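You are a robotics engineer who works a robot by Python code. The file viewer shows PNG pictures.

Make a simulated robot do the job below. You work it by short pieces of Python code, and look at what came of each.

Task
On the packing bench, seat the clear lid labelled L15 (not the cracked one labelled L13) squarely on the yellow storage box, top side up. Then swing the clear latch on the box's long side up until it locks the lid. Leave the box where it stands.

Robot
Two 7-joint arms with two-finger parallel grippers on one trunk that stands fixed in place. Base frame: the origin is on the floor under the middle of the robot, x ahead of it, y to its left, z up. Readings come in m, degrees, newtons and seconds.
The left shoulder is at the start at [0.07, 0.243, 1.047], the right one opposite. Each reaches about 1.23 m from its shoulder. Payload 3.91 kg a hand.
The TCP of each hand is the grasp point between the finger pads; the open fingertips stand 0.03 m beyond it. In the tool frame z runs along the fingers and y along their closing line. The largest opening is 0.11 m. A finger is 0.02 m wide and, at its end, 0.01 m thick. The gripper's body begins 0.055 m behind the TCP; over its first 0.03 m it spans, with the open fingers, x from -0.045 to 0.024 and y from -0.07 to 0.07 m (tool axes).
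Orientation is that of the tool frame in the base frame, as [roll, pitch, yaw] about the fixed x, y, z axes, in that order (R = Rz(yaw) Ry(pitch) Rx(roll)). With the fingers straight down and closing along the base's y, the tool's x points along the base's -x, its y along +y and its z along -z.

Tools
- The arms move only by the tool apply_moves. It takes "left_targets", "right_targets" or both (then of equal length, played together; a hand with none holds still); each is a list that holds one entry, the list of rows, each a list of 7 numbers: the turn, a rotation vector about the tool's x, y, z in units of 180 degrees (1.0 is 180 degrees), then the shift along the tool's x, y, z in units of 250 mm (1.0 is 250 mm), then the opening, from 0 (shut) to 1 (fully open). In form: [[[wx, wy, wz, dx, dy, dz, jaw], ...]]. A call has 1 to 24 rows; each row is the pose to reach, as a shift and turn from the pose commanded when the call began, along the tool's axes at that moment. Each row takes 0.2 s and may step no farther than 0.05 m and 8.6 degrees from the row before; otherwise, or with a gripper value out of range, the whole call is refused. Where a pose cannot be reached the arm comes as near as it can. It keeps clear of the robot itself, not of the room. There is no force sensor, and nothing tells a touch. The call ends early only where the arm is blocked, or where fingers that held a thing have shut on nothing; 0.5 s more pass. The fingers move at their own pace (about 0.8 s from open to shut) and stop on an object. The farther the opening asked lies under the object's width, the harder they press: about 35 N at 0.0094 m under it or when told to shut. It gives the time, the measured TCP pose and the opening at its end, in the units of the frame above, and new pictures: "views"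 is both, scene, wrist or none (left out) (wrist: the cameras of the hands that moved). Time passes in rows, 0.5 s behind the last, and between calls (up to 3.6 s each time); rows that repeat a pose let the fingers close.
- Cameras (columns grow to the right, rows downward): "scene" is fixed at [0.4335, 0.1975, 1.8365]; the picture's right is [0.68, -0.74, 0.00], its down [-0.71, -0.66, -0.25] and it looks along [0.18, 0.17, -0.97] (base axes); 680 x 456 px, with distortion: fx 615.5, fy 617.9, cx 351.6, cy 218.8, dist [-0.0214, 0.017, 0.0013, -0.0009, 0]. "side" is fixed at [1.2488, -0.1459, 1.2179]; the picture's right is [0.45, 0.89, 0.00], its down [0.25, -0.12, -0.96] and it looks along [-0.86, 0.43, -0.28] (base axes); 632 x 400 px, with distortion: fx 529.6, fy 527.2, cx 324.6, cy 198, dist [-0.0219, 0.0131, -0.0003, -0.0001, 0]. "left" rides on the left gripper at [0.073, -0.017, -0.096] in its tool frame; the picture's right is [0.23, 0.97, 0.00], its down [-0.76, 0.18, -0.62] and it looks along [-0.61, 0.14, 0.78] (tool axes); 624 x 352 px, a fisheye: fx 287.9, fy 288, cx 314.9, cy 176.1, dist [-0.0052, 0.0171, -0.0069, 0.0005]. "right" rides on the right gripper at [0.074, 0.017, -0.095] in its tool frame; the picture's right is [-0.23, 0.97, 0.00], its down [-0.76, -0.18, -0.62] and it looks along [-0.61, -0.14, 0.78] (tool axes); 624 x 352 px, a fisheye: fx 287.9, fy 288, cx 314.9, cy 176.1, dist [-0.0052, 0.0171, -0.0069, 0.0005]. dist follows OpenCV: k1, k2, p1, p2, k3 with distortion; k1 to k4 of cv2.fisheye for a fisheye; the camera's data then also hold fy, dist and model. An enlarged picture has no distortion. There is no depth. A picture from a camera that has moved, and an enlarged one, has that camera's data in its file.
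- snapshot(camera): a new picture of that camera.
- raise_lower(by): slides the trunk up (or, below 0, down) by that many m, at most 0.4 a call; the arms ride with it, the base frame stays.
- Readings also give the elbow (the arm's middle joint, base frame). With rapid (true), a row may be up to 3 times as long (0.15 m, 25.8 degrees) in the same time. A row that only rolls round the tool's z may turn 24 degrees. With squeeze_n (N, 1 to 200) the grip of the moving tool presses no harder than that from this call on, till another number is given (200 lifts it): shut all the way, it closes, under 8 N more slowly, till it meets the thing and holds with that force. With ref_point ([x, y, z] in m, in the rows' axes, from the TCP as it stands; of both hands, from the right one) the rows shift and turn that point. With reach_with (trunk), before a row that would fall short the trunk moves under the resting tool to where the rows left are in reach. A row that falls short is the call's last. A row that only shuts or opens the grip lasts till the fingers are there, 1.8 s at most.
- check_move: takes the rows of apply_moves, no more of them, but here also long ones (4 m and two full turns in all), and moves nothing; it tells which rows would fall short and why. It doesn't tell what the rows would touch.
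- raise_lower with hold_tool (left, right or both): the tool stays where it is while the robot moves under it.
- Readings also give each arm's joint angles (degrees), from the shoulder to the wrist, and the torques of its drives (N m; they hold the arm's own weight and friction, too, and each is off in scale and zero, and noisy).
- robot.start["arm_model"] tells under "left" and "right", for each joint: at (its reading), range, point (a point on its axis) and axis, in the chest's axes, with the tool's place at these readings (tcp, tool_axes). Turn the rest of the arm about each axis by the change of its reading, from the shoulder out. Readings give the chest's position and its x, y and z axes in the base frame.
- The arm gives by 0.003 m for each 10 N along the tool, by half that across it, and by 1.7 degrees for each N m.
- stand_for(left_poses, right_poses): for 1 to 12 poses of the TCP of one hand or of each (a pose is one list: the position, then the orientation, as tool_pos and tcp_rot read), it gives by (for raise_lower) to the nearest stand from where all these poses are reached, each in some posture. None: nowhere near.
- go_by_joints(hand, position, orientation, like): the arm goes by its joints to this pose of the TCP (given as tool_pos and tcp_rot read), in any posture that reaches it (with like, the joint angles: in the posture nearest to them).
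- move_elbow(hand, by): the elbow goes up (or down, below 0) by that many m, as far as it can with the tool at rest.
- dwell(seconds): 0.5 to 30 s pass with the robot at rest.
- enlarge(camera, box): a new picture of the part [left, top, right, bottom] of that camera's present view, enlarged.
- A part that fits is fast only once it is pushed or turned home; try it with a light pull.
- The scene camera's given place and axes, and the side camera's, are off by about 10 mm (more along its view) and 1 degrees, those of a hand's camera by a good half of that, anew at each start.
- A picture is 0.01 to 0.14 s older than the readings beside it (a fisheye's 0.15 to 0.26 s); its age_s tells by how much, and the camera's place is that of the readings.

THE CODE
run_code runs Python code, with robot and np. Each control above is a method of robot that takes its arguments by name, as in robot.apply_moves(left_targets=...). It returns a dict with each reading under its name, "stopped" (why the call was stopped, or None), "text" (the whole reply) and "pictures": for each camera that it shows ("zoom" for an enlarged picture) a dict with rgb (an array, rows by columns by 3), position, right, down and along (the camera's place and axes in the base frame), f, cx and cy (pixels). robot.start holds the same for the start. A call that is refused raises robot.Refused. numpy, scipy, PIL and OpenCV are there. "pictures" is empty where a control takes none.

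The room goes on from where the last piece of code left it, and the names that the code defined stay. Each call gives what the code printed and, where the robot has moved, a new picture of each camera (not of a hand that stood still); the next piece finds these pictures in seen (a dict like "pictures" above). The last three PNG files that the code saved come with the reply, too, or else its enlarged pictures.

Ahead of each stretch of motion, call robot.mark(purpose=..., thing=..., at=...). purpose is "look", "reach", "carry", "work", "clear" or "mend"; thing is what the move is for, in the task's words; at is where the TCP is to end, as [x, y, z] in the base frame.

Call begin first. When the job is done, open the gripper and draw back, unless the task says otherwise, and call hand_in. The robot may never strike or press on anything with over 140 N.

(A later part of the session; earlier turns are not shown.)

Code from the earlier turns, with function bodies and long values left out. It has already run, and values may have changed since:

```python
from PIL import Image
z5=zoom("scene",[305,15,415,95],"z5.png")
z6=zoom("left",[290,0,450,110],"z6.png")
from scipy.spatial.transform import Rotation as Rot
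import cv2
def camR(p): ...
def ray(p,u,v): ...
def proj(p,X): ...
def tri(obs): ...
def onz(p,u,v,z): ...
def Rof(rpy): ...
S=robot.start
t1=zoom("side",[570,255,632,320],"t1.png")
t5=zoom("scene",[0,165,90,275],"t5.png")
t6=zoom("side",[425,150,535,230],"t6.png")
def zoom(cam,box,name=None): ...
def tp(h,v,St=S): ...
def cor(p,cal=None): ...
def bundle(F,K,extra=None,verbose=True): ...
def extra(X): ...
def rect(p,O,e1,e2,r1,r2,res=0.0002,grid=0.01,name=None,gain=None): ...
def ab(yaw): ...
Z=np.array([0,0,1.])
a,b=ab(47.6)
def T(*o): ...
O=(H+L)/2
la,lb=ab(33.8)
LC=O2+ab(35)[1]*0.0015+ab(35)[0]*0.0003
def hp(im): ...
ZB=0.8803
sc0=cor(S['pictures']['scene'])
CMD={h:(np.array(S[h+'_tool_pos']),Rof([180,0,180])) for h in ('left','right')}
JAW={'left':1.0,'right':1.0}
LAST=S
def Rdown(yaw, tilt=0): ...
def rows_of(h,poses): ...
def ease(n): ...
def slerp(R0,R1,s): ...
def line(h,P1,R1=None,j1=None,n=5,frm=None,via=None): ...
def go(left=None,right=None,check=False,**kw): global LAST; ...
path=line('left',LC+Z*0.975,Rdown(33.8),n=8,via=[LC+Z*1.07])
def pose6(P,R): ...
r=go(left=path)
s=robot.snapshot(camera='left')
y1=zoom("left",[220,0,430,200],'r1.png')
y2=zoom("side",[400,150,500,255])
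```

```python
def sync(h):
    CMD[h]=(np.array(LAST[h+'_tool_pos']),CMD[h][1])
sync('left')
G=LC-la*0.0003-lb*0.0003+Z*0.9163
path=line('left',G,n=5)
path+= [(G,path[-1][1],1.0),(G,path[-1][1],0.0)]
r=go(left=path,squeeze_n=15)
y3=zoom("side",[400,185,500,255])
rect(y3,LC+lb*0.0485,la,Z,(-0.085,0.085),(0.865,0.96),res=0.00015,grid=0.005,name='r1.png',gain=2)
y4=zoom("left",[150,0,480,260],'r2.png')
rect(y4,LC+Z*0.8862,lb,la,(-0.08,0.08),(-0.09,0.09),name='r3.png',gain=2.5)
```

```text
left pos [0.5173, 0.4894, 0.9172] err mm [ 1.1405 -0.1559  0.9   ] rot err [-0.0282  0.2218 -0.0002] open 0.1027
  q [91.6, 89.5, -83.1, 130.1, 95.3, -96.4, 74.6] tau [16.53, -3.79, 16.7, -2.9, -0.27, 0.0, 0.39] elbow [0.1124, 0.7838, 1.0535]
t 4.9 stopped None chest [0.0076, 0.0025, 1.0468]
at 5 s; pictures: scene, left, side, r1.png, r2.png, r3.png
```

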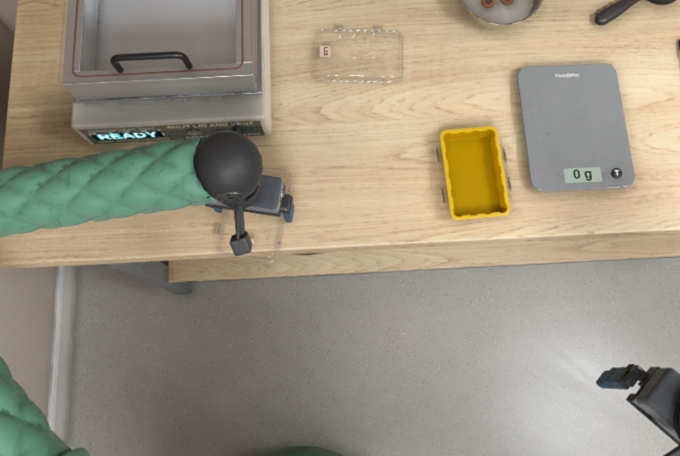

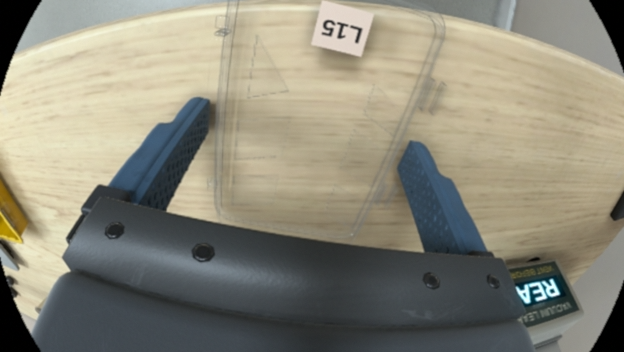

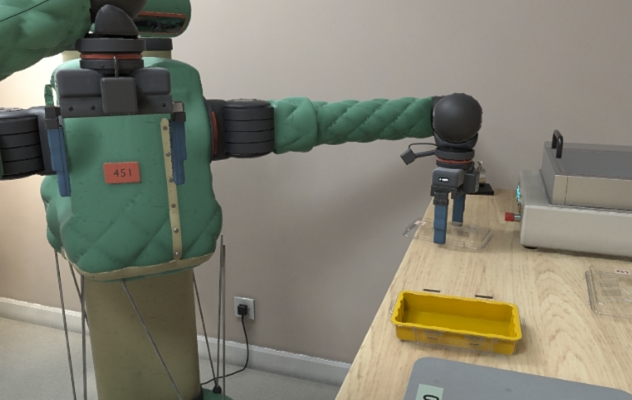

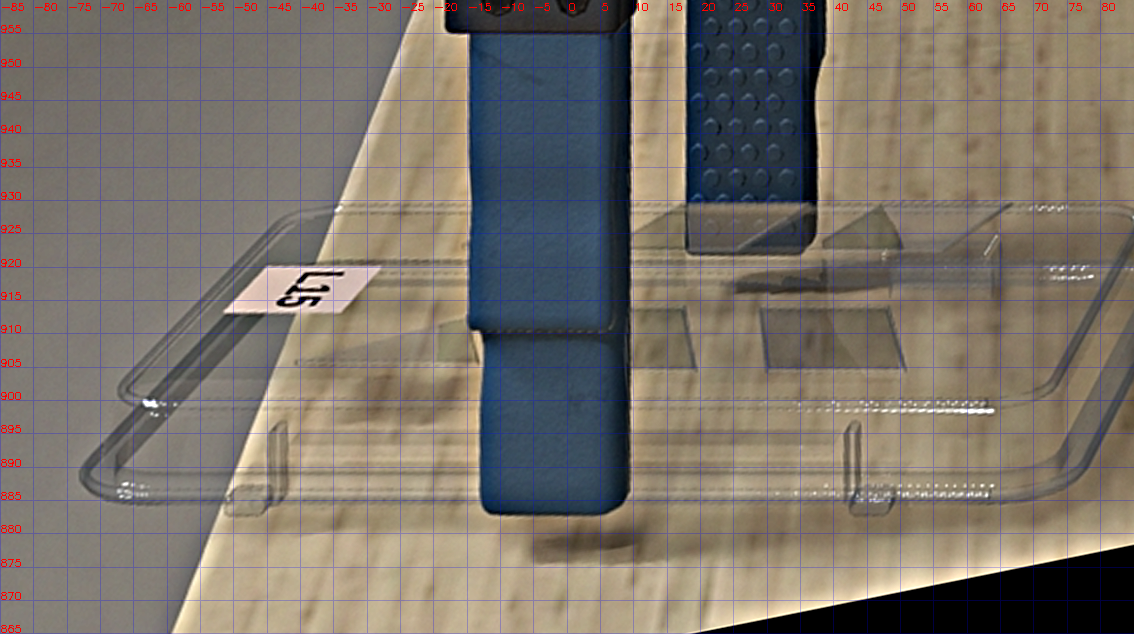

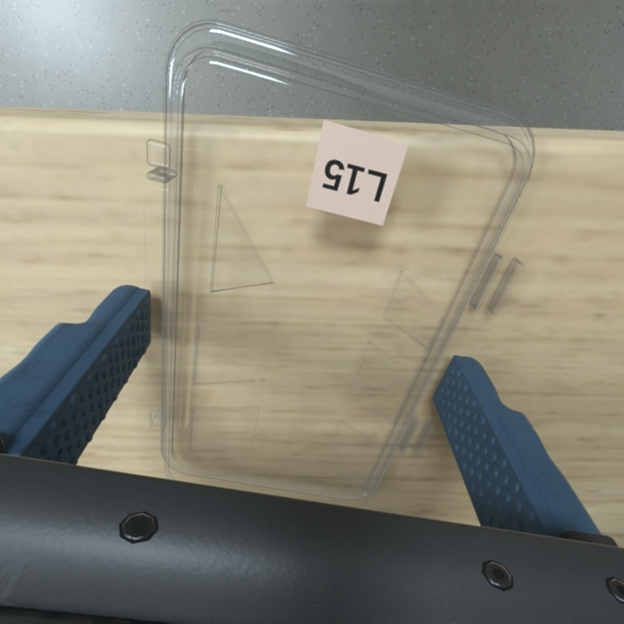

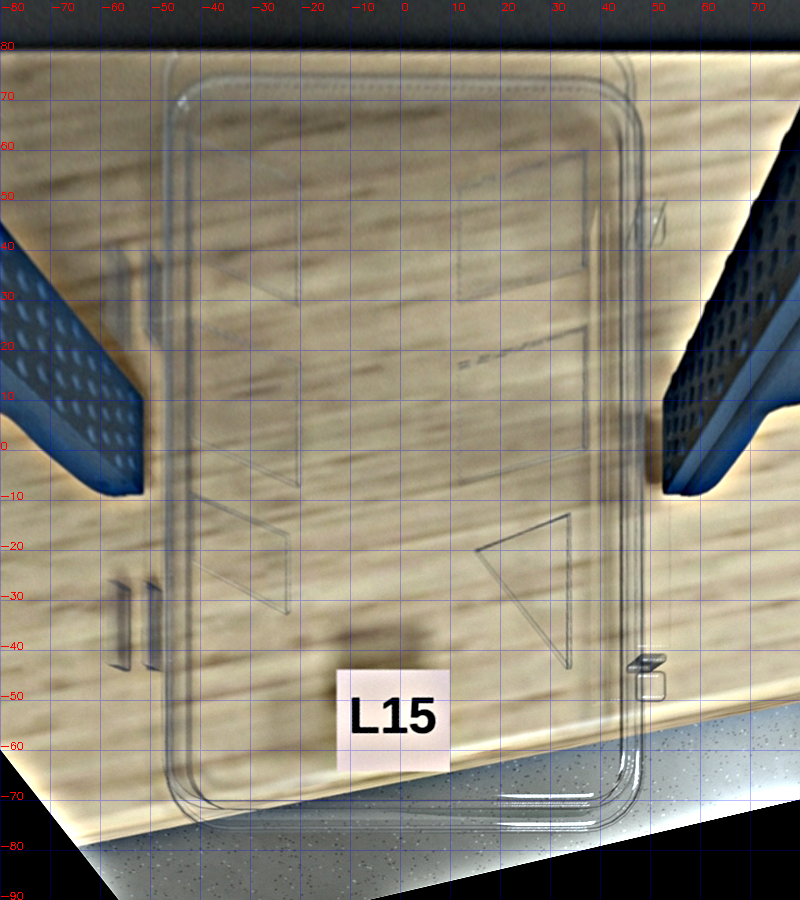

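```python
sync('left');GP=CMD['left'][0].copy()
BC=O+b*0.0012-a*0.0002
PL=BC+a*0.0012-b*0.0002
robot.mark(purpose="carry",thing="clear lid labelled L15",at=[float(x) for x in PL+Z*0.9405])
path=line('left',PL+Z*0.960,Rdown(47.6),n=16,via=[GP+Z*0.11,PL+Z*1.04])
print([round(float(np.linalg.norm(p[0]-q[0])),3) for p,q in zip(path[:-1],path[1:])])
r=go(left=path)
y5=zoom("left",[150,0,480,260],'r1.png')
rect(y5,BC+Z*0.9075,b,a,(-0.08,0.08),(-0.09,0.09),name='r2.png',gain=2)
rect(y5,BC+Z*(r['left_tool_pos'][2]-0.032),b,a,(-0.08,0.08),(-0.09,0.09),name='r3.png',gain=2)
def loc(P): return np.array([(P-BC)@a,(P-BC)@b,P[2]])*1000
print(loc(np.array(r['left_tool_pos'])))
```

```text
[0.015, 0.019, 0.024, 0.03, 0.035, 0.039, 0.042, 0.041, 0.039, 0.034, 0.028, 0.021, 0.015, 0.011, 0.009]
left pos [0.7977, 0.268, 0.96] err mm [ 0.6717 -1.1471  0.    ] rot err [-0.0801  0.2088 -0.1002] open 0.1027
  q [96.4, 49.4, -86.7, 100.1, 95.3, -97.2, 98.6] tau [44.85, -5.04, 20.27, -2.42, -0.09, 0.36, 0.0] elbow [0.4463, 0.6286, 1.0906]
t 8.6 stopped None chest [0.0114, 0.0016, 1.0463]
[  0.8058   1.0696 960.    ]
at 9 s; pictures: scene, left, side, r1.png, r2.png, r3.png
```

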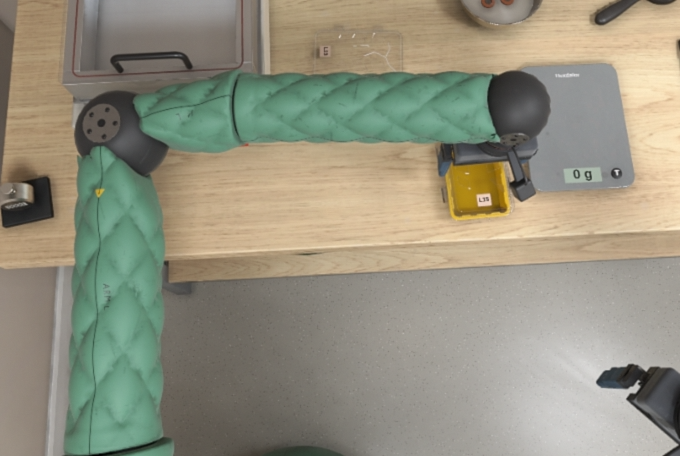

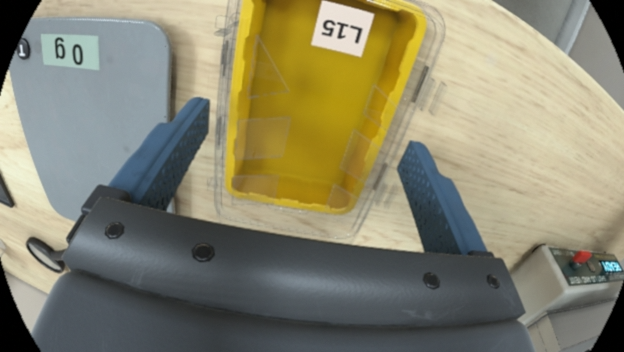

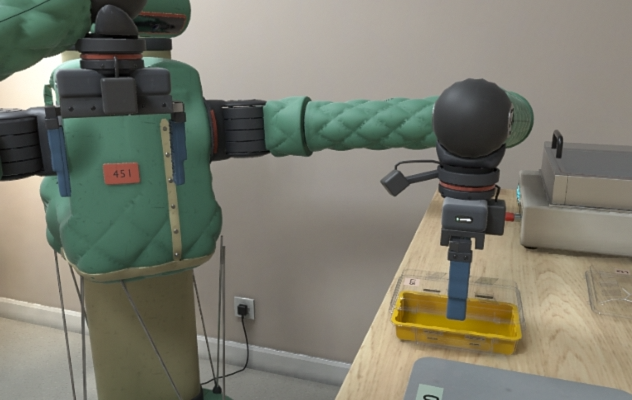

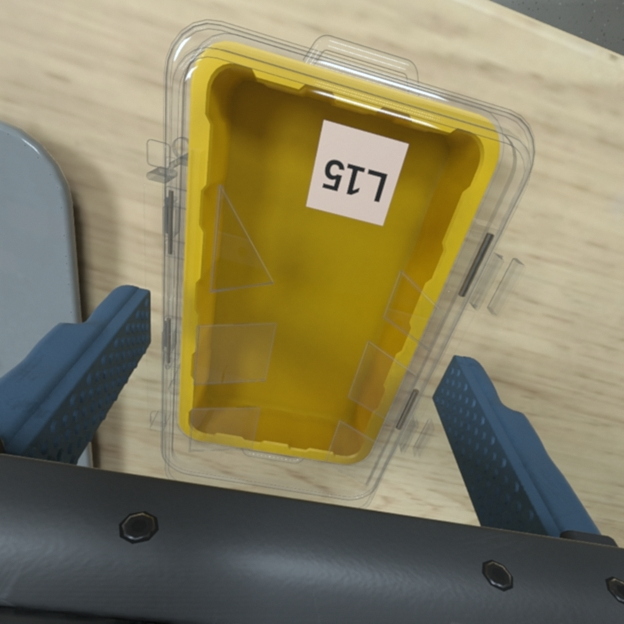

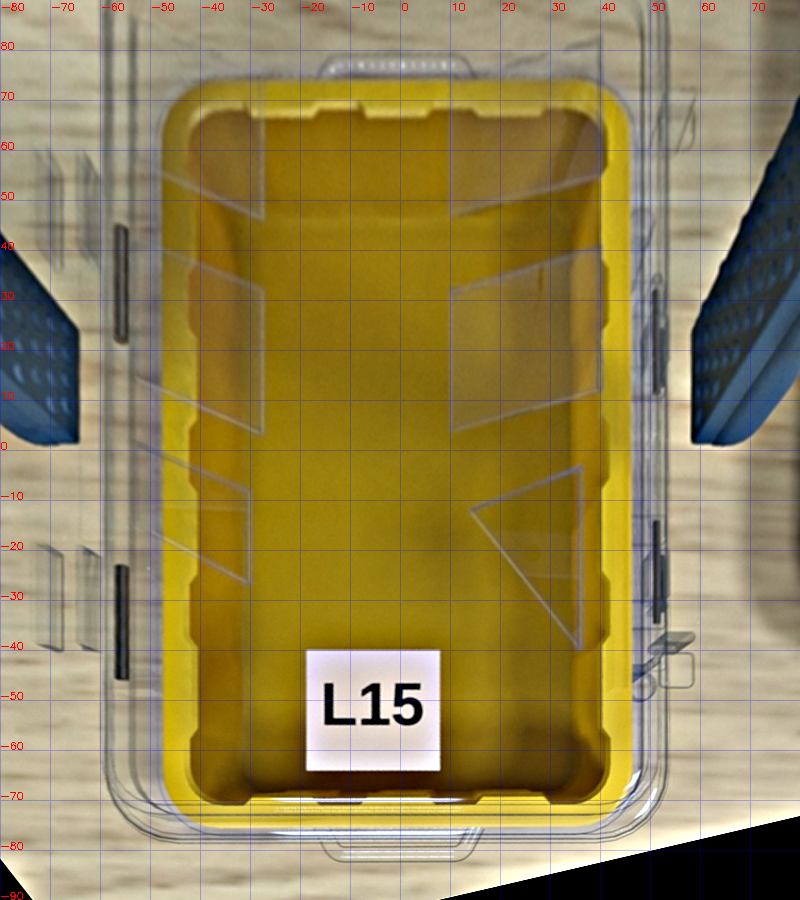

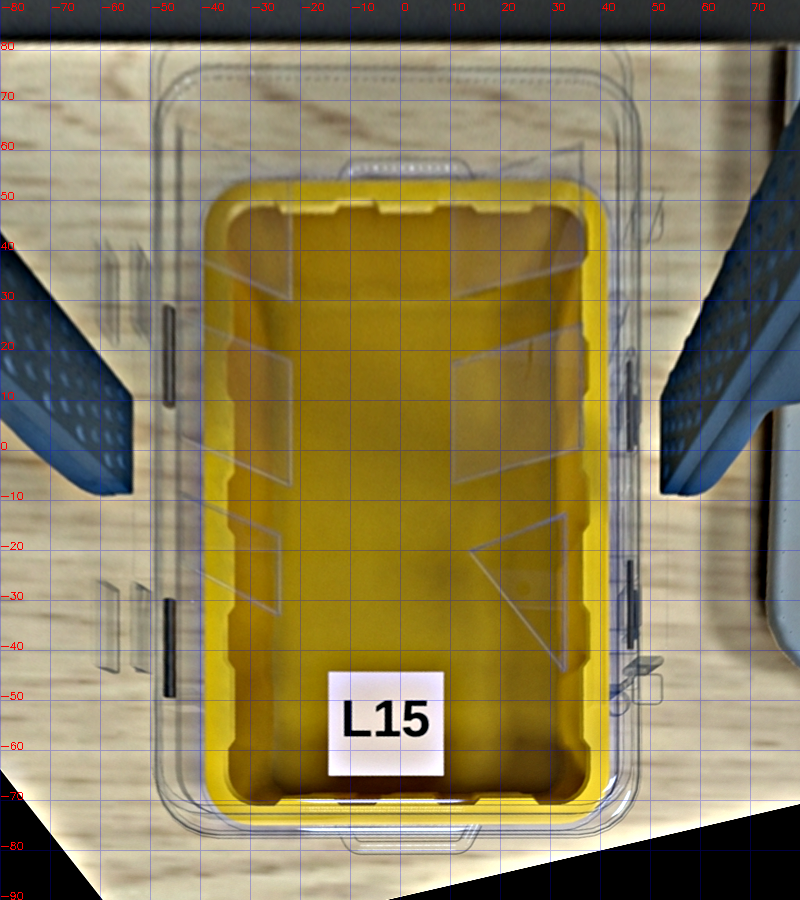

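```python
HE={}
for h in ('left','right'):
    p=S['pictures'][h];R=Rof(S[h+'_tcp_rot'])
    HE[h]=(R.T@(p['position']-np.array(S[h+'_tool_pos'])),R.T@camR(p))
def tcp_from(p):
    t,Rc=HE[p['cam']];R=camR(p)@Rc.T;return p['position']-R@t,R
print(HE['left'][0])
for p in (y5,dict(seen['left'],cam='left')):
    P,R=tcp_from(p);print(loc(P),Rot.from_matrix(R).as_euler('xyz',degrees=True))
print(tcp_from(y4)[0],tcp_from(y1)[0])
y6=zoom("side",[380,260,540,370])
rect(y6,BC+b*0.0485,a,Z,(-0.09,0.09),(0.87,0.98),res=0.00015,grid=0.005,name='r1.png',gain=2)
print('handle',T((S['pictures']['scene'],183,55),(S['pictures']['side'],560,137)))
print('chamber corner',T((S['pictures']['scene'],257,77),(S['pictures']['side'],555,175)))
print('base corner',T((dict(seen['scene'],cam='scene'),270,120),(S['pictures']['side'],524,206)))
```

```text
[ 0.0728 -0.0178 -0.0956]
[ -0.2274  -0.7462 960.6622] [ 179.9054   -0.1562 -132.3874]
[ -0.2274  -0.7462 960.6622] [ 179.9054   -0.1562 -132.3874]
[0.5174 0.4896 0.9169] [0.515  0.4896 0.9764]
handle (array([0.5958, 0.6642, 1.0711]), array([0.99, 0.99]))
chamber corner (array([0.6546, 0.5894, 1.0201]), array([1.88, 1.88]))
base corner (array([0.6311, 0.5507, 0.9645]), array([1.9, 1.9]))
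at 9 s; pictures: r1.png
```

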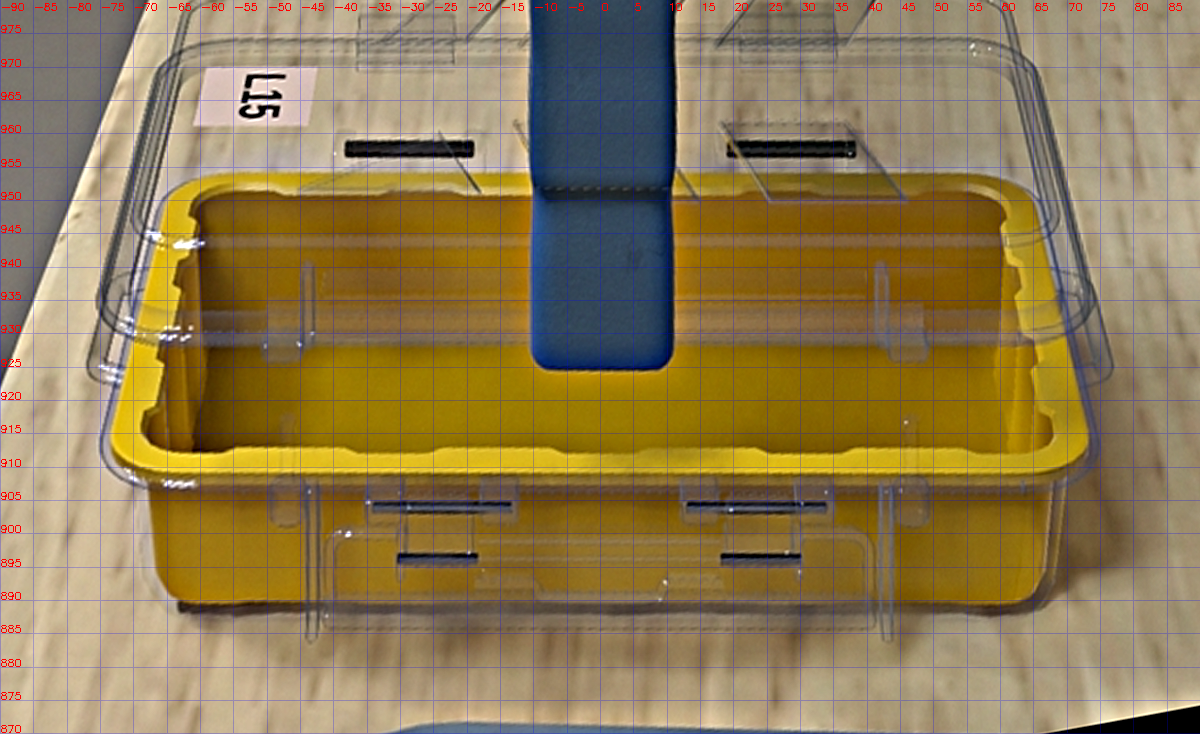

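```python
def settled(h):
    p=robot.snapshot(camera=h)['pictures'][h];p['cam']=h;return tcp_from(p)
def sync(h):
    CMD[h]=(settled(h)[0],CMD[h][1])
sync('left')
tgt=CMD['left'][0]+a*0.0005-b*0.0003-Z*0.0215
r=go(left=line('left',tgt,n=5))
print(loc(settled('left')[0]),loc(tgt))
y6=zoom("side",[380,260,540,370])
rect(y6,BC+b*0.0485,a,Z,(-0.09,0.09),(0.87,0.98),res=0.00015,grid=0.005,name='r1.png',gain=2)
y5=zoom("left",[150,0,480,260],'r2.png')
rect(y5,BC+Z*0.908,b,a,(-0.08,0.08),(-0.09,0.09),name='r3.png',gain=2)
```

```text
left pos [0.7981, 0.2683, 0.9423] err mm [ 2.322  -0.7329  3.1378] rot err [ 0.1224  0.4301 -0.1007] open 0.1029
  q [95.8, 49.5, -88.0, 100.2, 94.6, -95.7, 98.5] tau [40.26, -4.75, 16.38, -2.41, -0.1, -0.44, 0.08] elbow [0.4472, 0.6268, 1.0826]
t 10.1 stopped None chest [0.0101, 0.0009, 1.048]
[  2.6002  -0.5017 941.2375] [  0.2726  -1.0462 939.1622]
at 10 s; pictures: scene, left, side, r1.png, r2.png, r3.png
```

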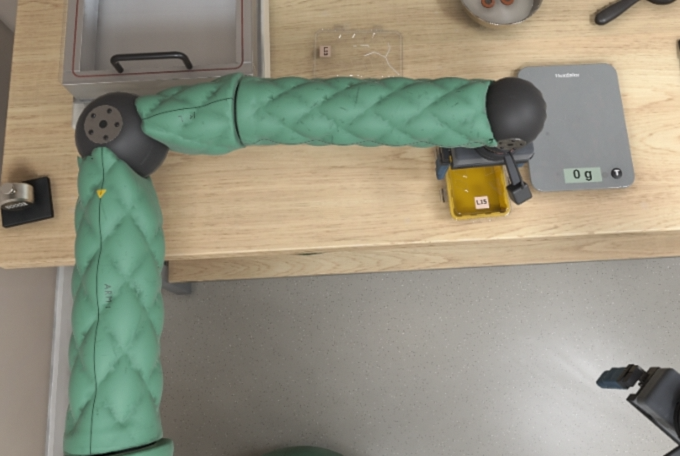

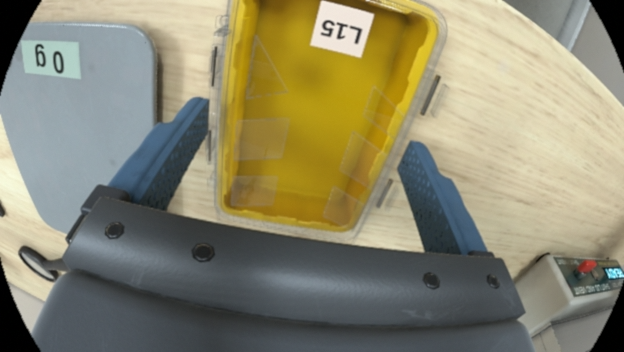

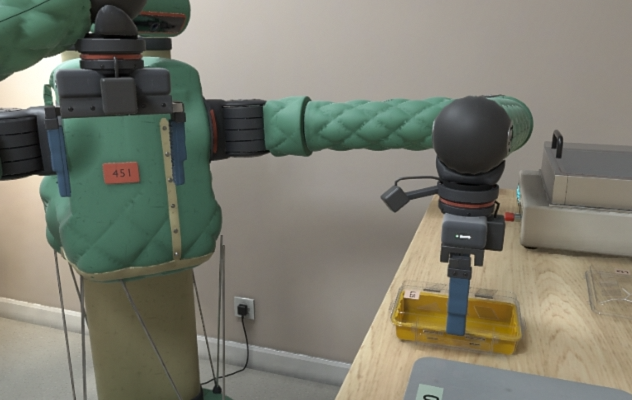

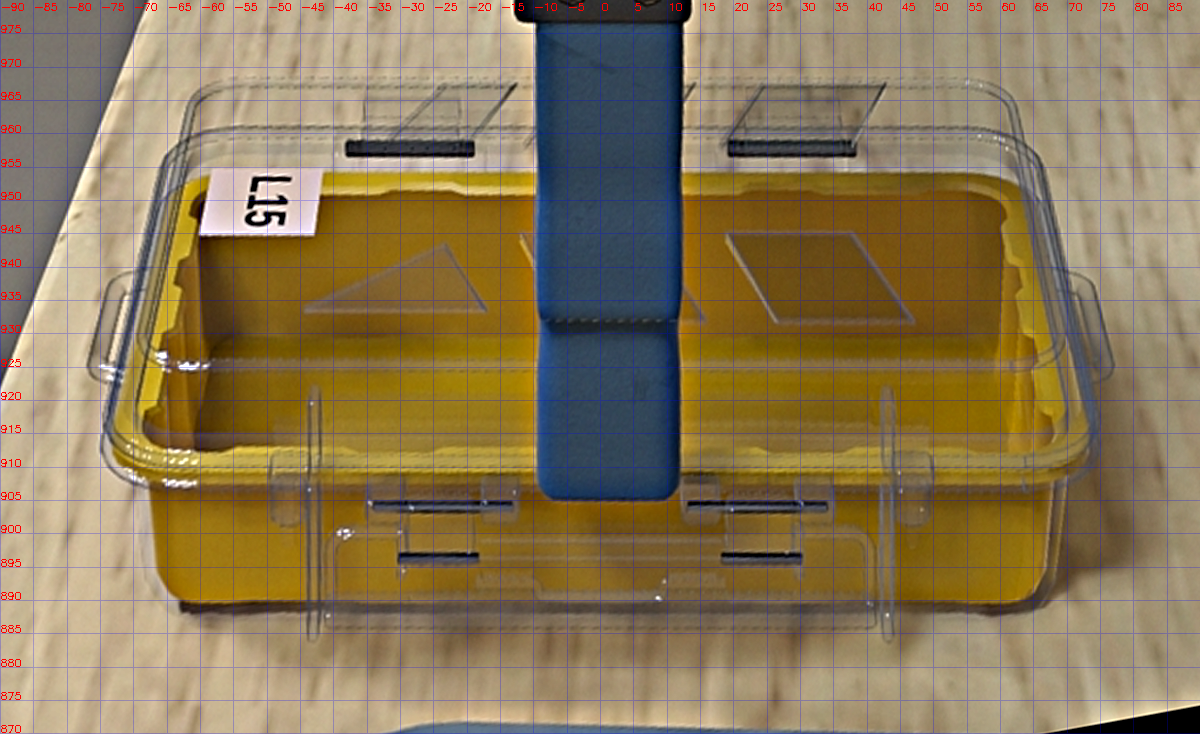

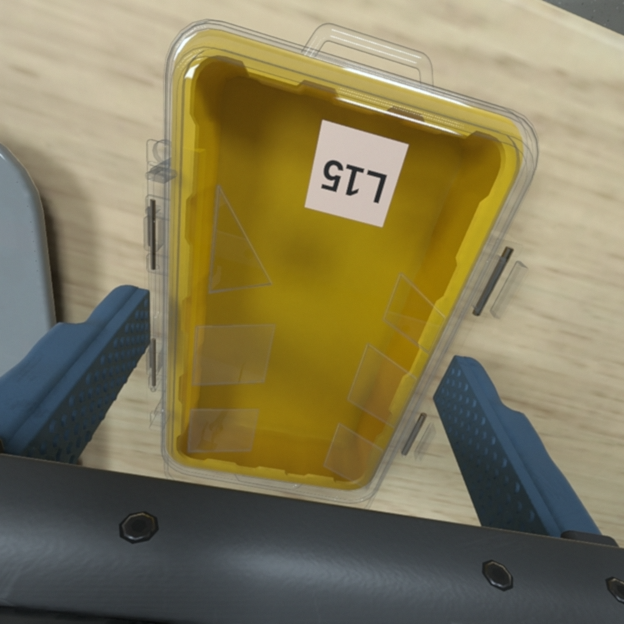

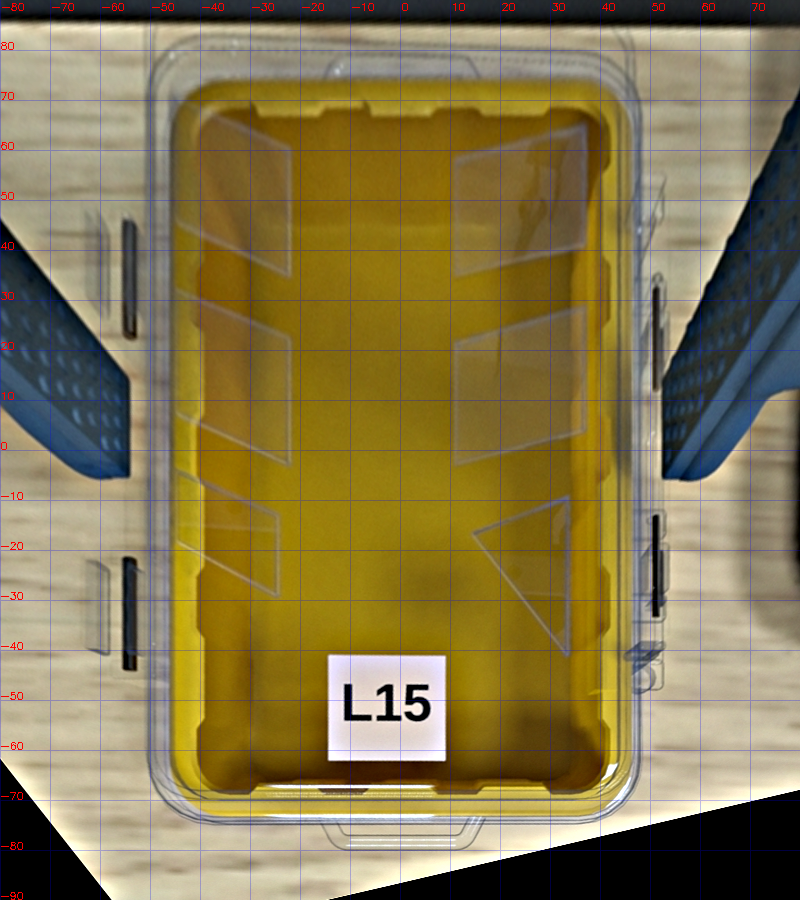

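```python
def enh(p,name,g=2,sc=2):
    im=p['rgb'];bl=cv2.GaussianBlur(im,(0,0),12).astype(float)
    Image.fromarray(np.clip(bl+g*(im-bl),0,255).astype(np.uint8)).resize((int(im.shape[1]*sc),int(im.shape[0]*sc)),Image.BICUBIC).save(name)
w1=zoom("right",[522,72,598,150])
rect(w1,BC-a*0.0765,b,Z,(-0.075,0.07),(0.87,0.96),res=0.000125,grid=0.005,name='r1.png',gain=2)
w2=zoom("left",[370,0,470,130]);enh(w2,'r2.png',2,1.6)
w3=zoom("scene",[435,165,520,228])
rect(w3,BC+Z*0.908,b,a,(-0.07,0.07),(-0.09,0.0),res=0.000125,grid=0.005,name='r3.png',gain=2)
```

```text
at 10 s; pictures: r1.png, r2.png, r3.png
```

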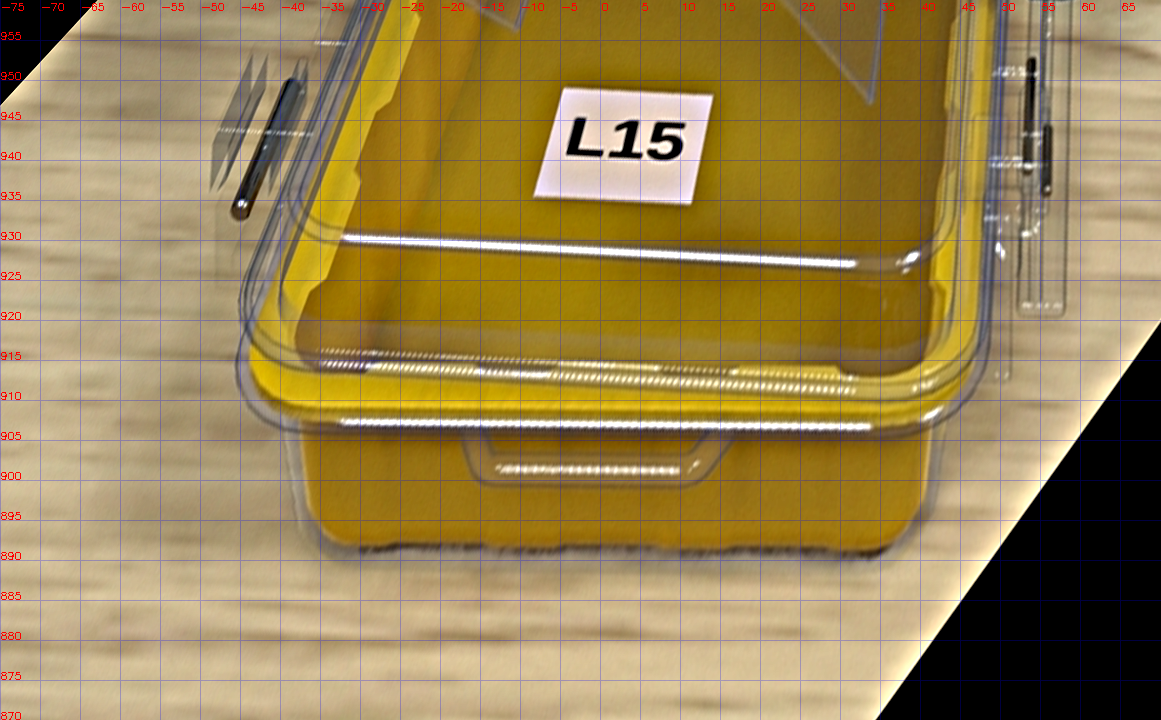

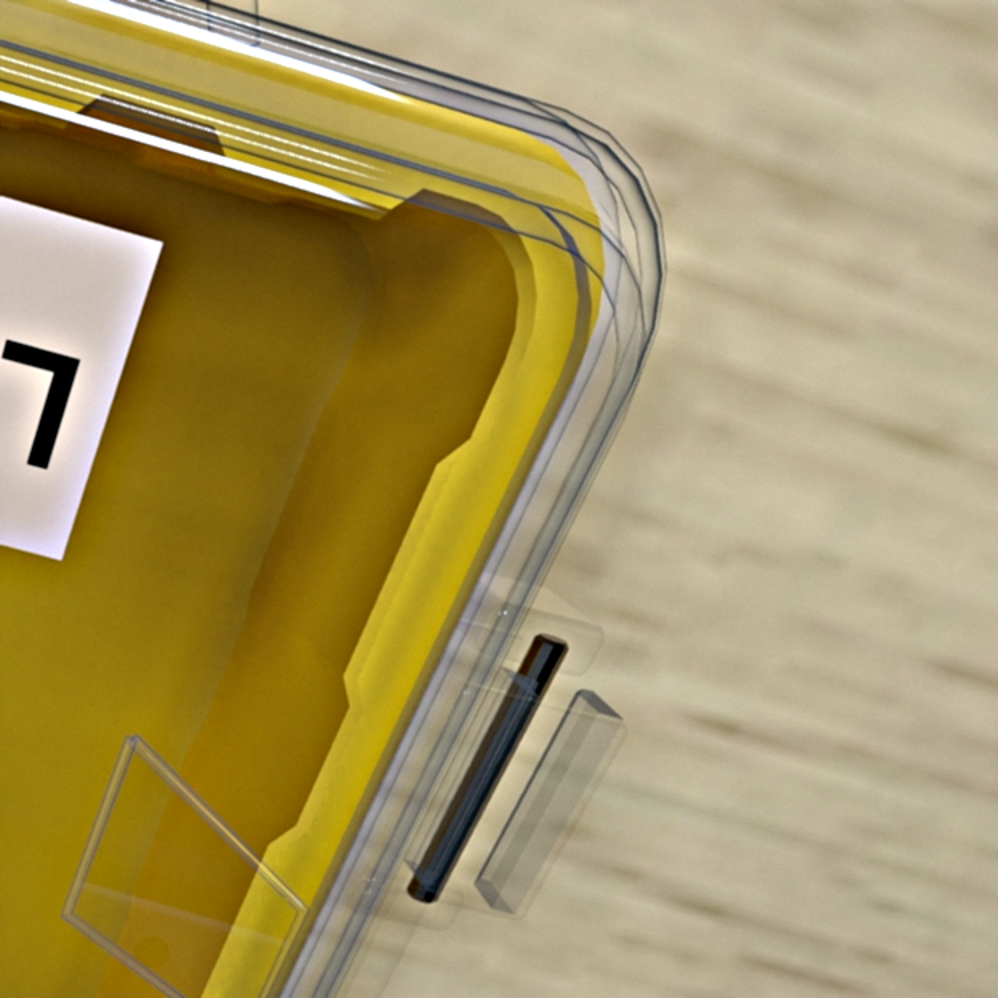

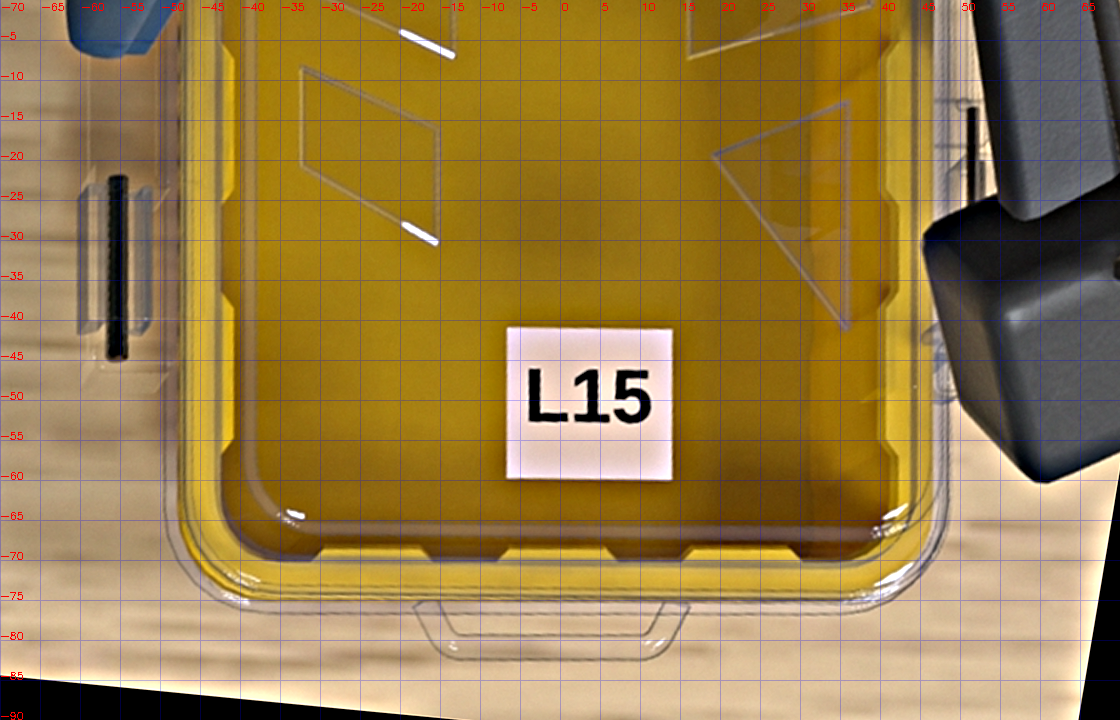

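```python
tgt=CMD['left'][0]+b*0.0015-a*0.0003
r=go(left=line('left',tgt,n=2))
print(loc(settled('left')[0]),loc(tgt))
def look3():
    global w1,w2,w3
    w1=zoom("right",[522,72,598,150])
    rect(w1,BC-a*0.0765,b,Z,(-0.075,0.07),(0.87,0.96),res=0.000125,grid=0.005,name='r1.png',gain=2)
    w2=zoom("side",[380,260,540,370])
    rect(w2,BC+b*0.0485,a,Z,(-0.09,0.09),(0.87,0.98),res=0.00015,grid=0.005,name='r2.png',gain=2)
    w3=zoom("scene",[435,165,520,228])
    rect(w3,BC+Z*0.908,b,a,(-0.07,0.07),(-0.09,0.0),res=0.000125,grid=0.005,name='r3.png',gain=2)
look3()
```

```text
left pos [0.7981, 0.2687, 0.941] err mm [1.4166 0.9001 1.8378] rot err [ 0.0612  0.2151 -0.1002] open 0.1028
  q [95.7, 49.5, -87.9, 100.3, 94.5, -95.5, 98.5] tau [41.95, -6.44, 16.15, -2.62, 0.07, -0.27, 0.25] elbow [0.4472, 0.6268, 1.0826]
t 10.5 stopped None chest [0.0101, 0.0012, 1.0479]
[  0.5695  -1.1294 940.8149] [ -0.0274   0.4538 939.1622]
at 11 s; pictures: scene, side, r1.png, r2.png, r3.png
```

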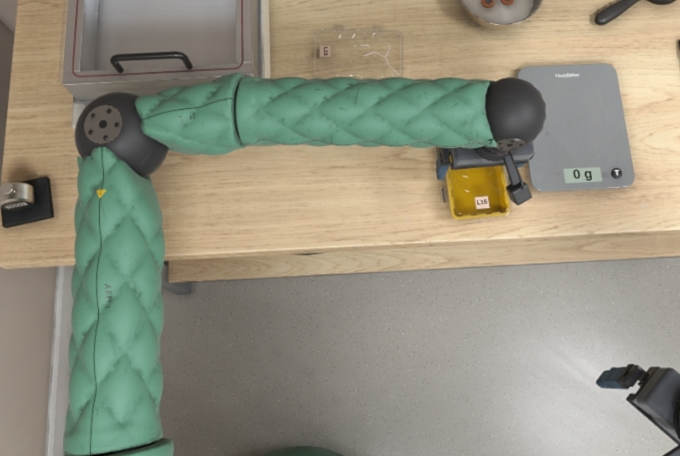

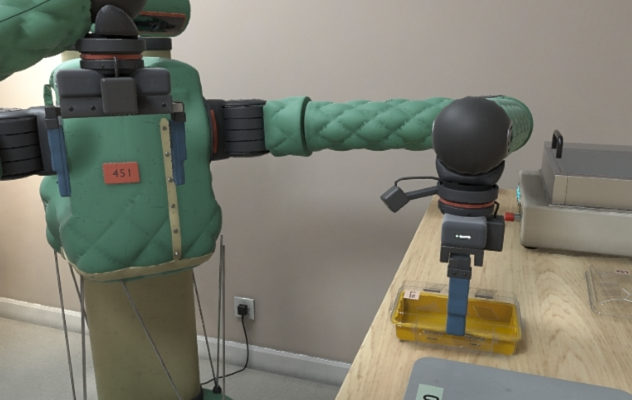

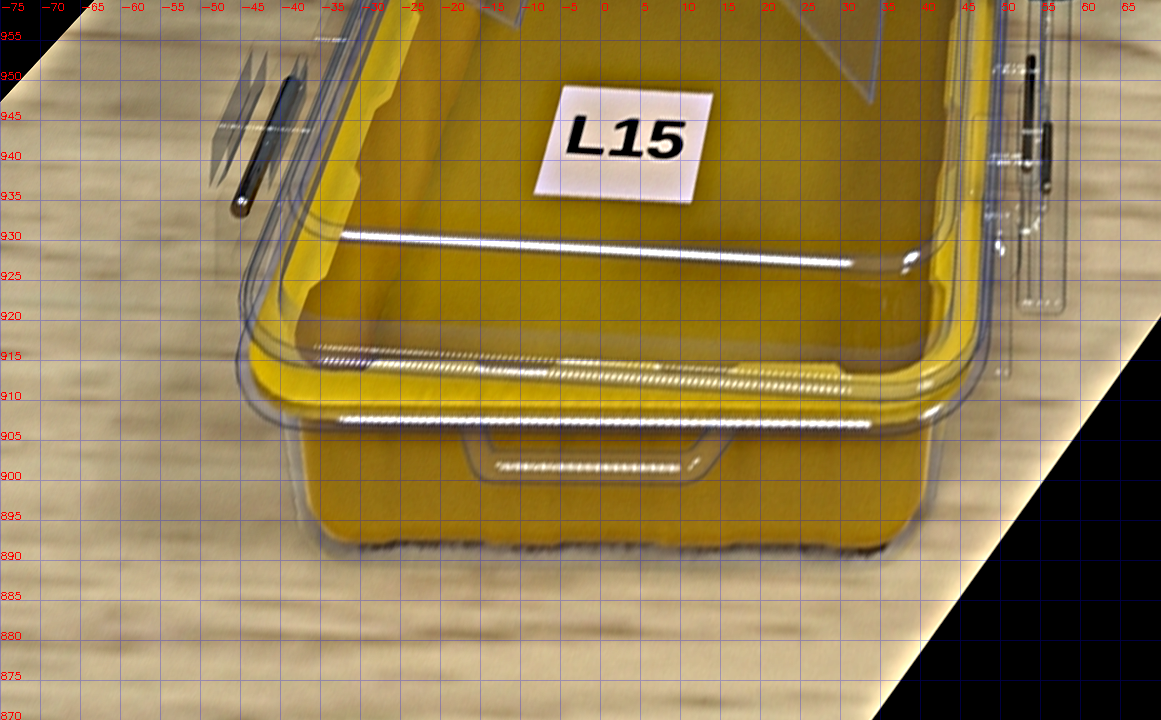

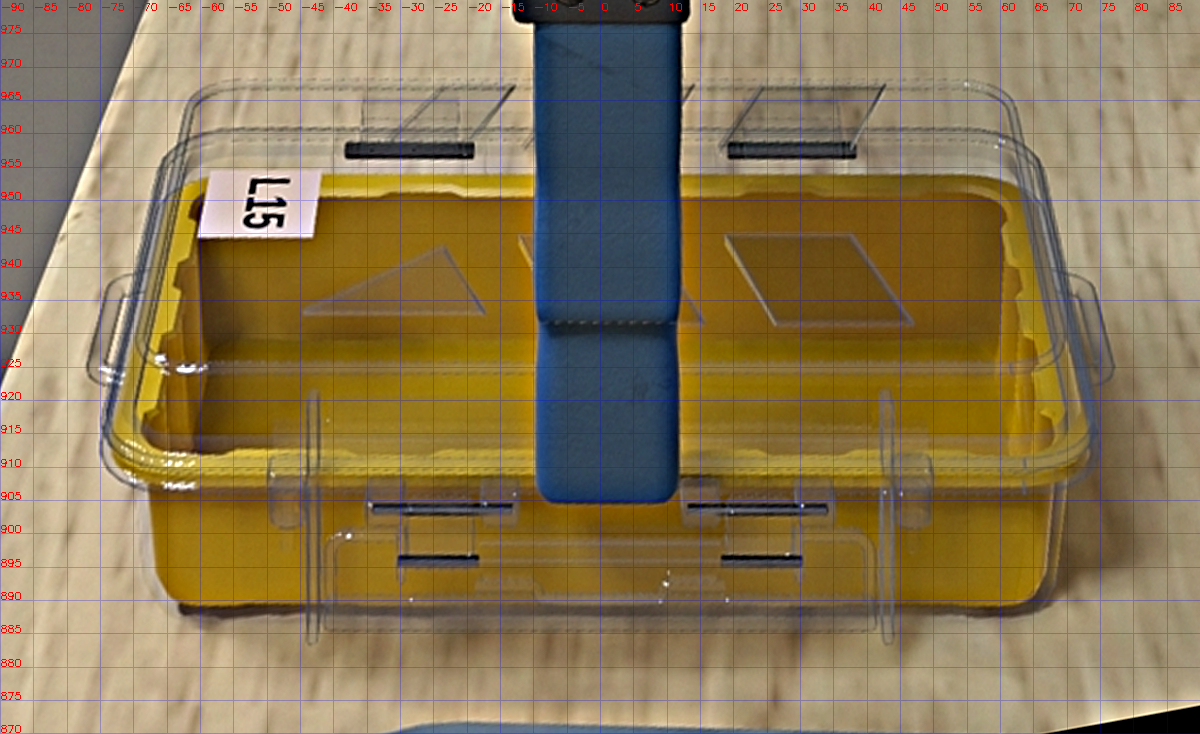

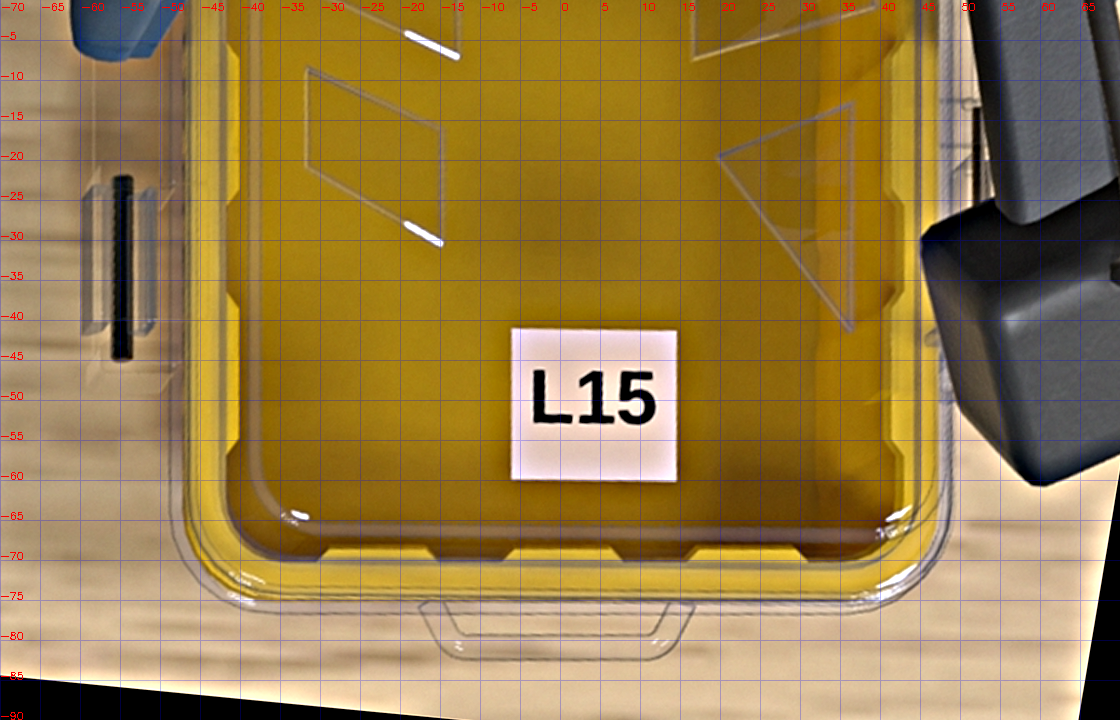

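```python
enh(z5,'r1.png',4,1.8)
enh(t1,'r2.png',3,1.8)
w4=zoom("left",[340,40,470,230]);enh(w4,'r3.png',3,1.8)
```

```text
at 11 s; pictures: r1.png, r2.png, r3.png
```

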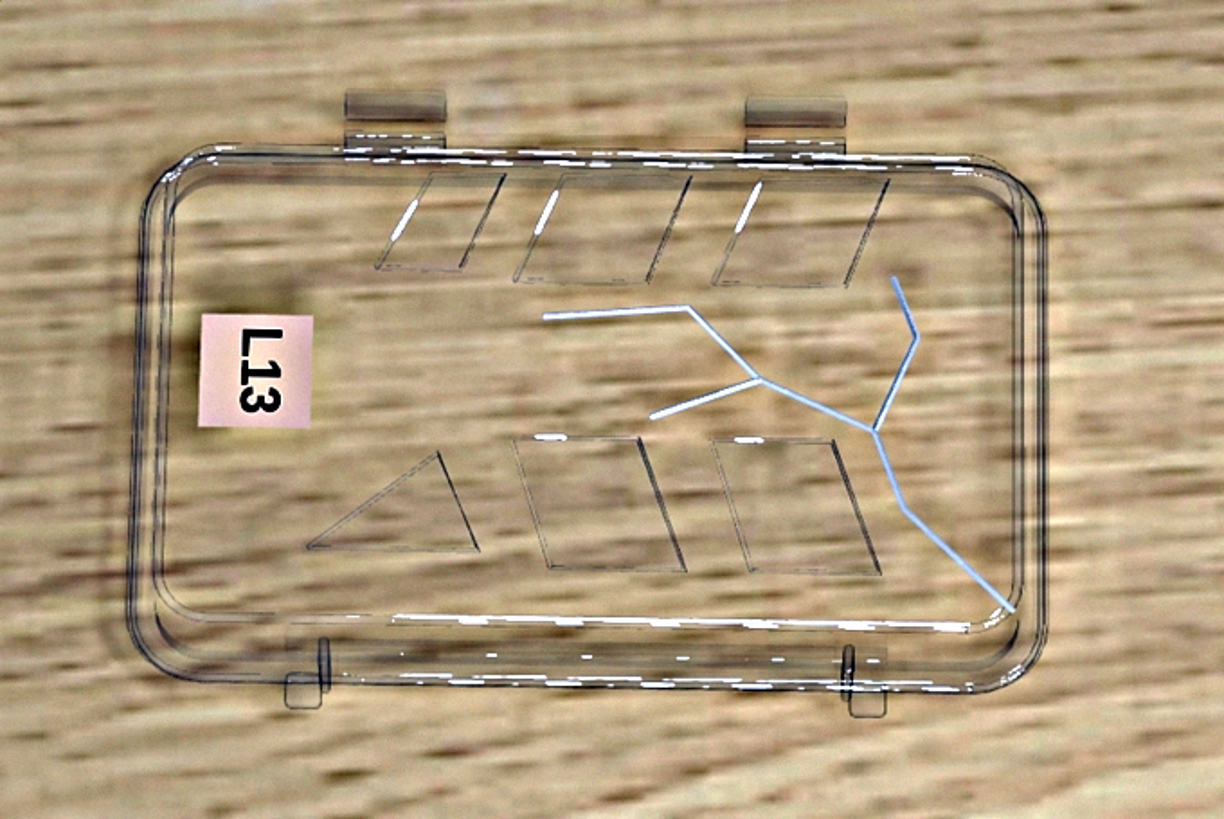

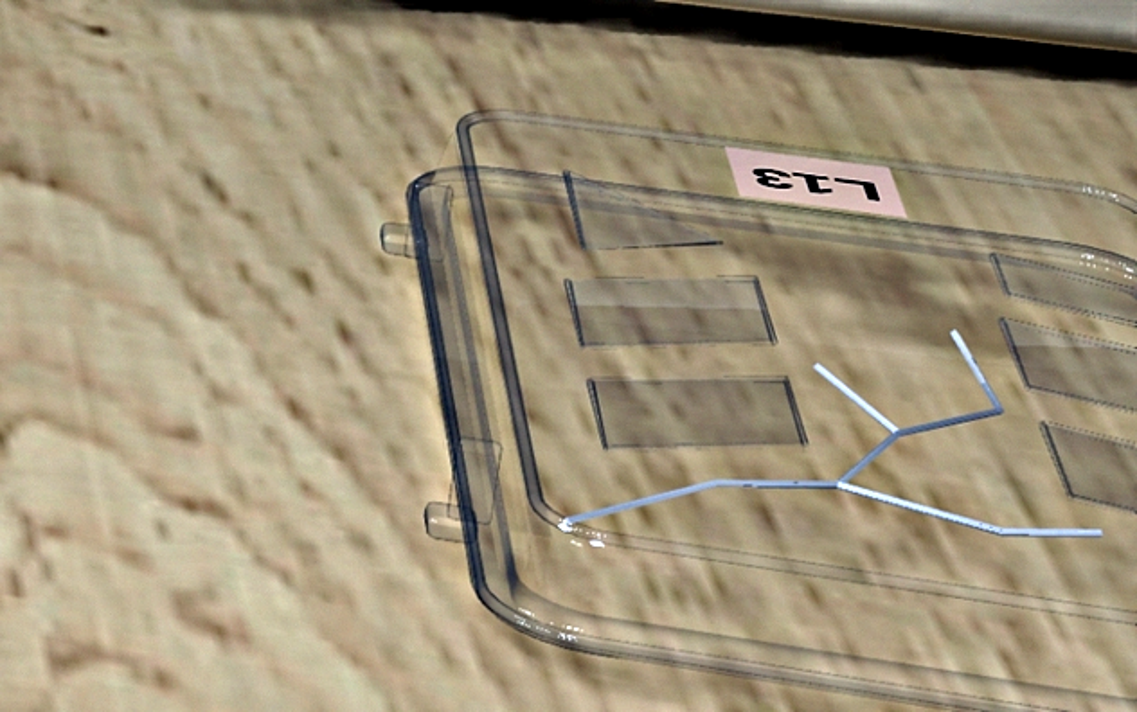

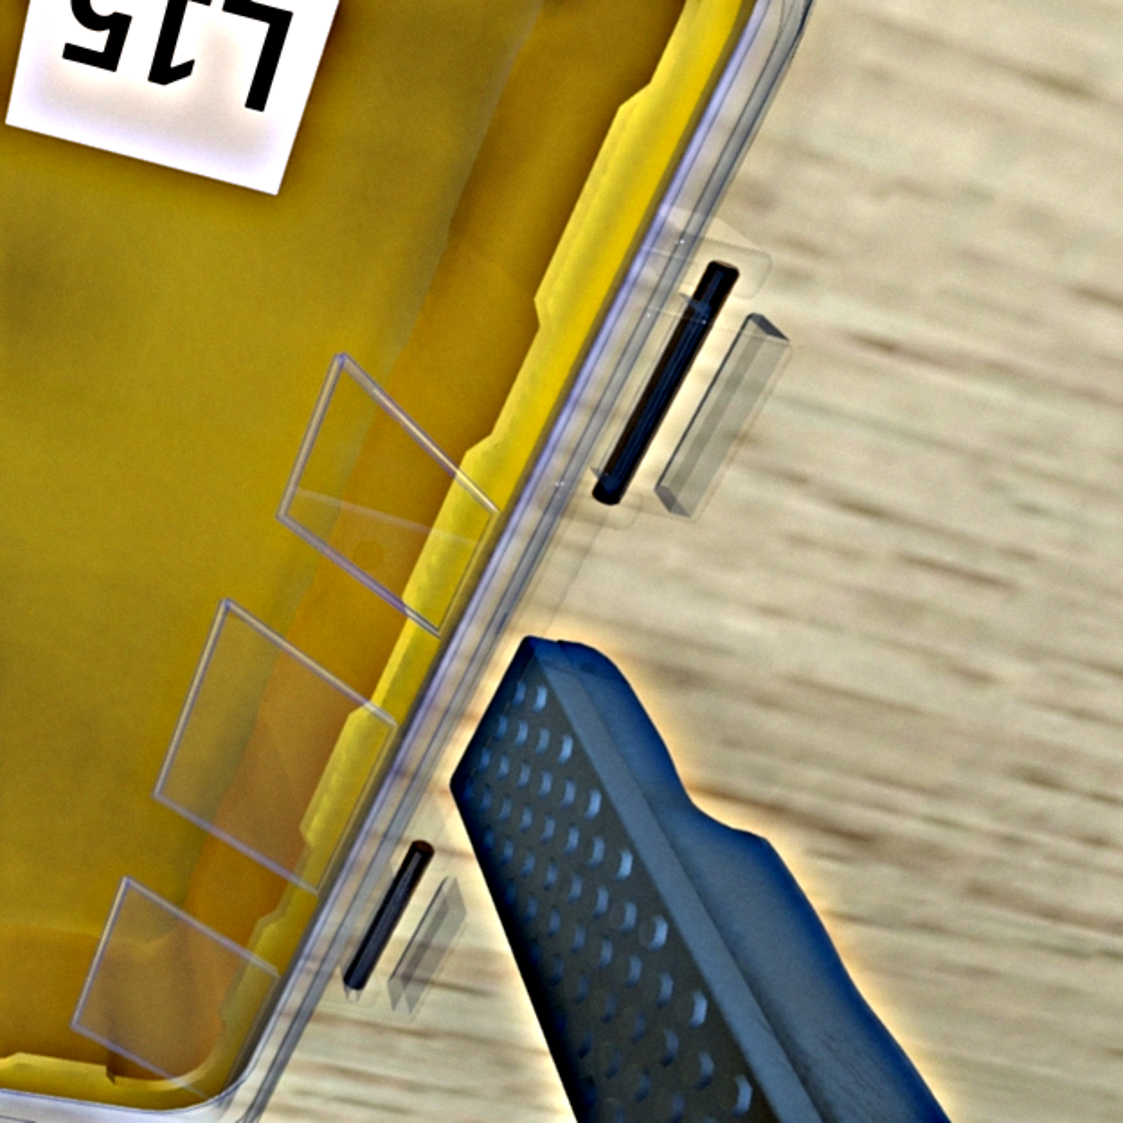

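```python
tgt=CMD['left'][0]+b*0.0002+Z*0.003
robot.mark(purpose="mend",thing="clear lid labelled L15",at=[float(x) for x in tgt-Z*0.004])
r=go(left=line('left',tgt,n=2))
print(loc(settled('left')[0]),loc(tgt))
look3()
```

```text
left pos [0.7986, 0.2676, 0.9395] err mm [ 1.7689 -0.0651 -2.6622] rot err [-0.0063  0.1413 -0.1001] open 0.1027
  q [95.7, 49.5, -87.8, 100.3, 94.5, -95.5, 98.6] tau [45.05, -4.2, 19.98, -2.72, 0.04, 0.0, 0.15] elbow [0.4527, 0.6307, 1.0851]
t 11.2 stopped None chest [0.0102, 0.0017, 1.0468]
[  2.0434   1.439  940.1754] [ -0.0274   0.6538 942.1622]
at 11 s; pictures: scene, side, r1.png, r2.png, r3.png
```

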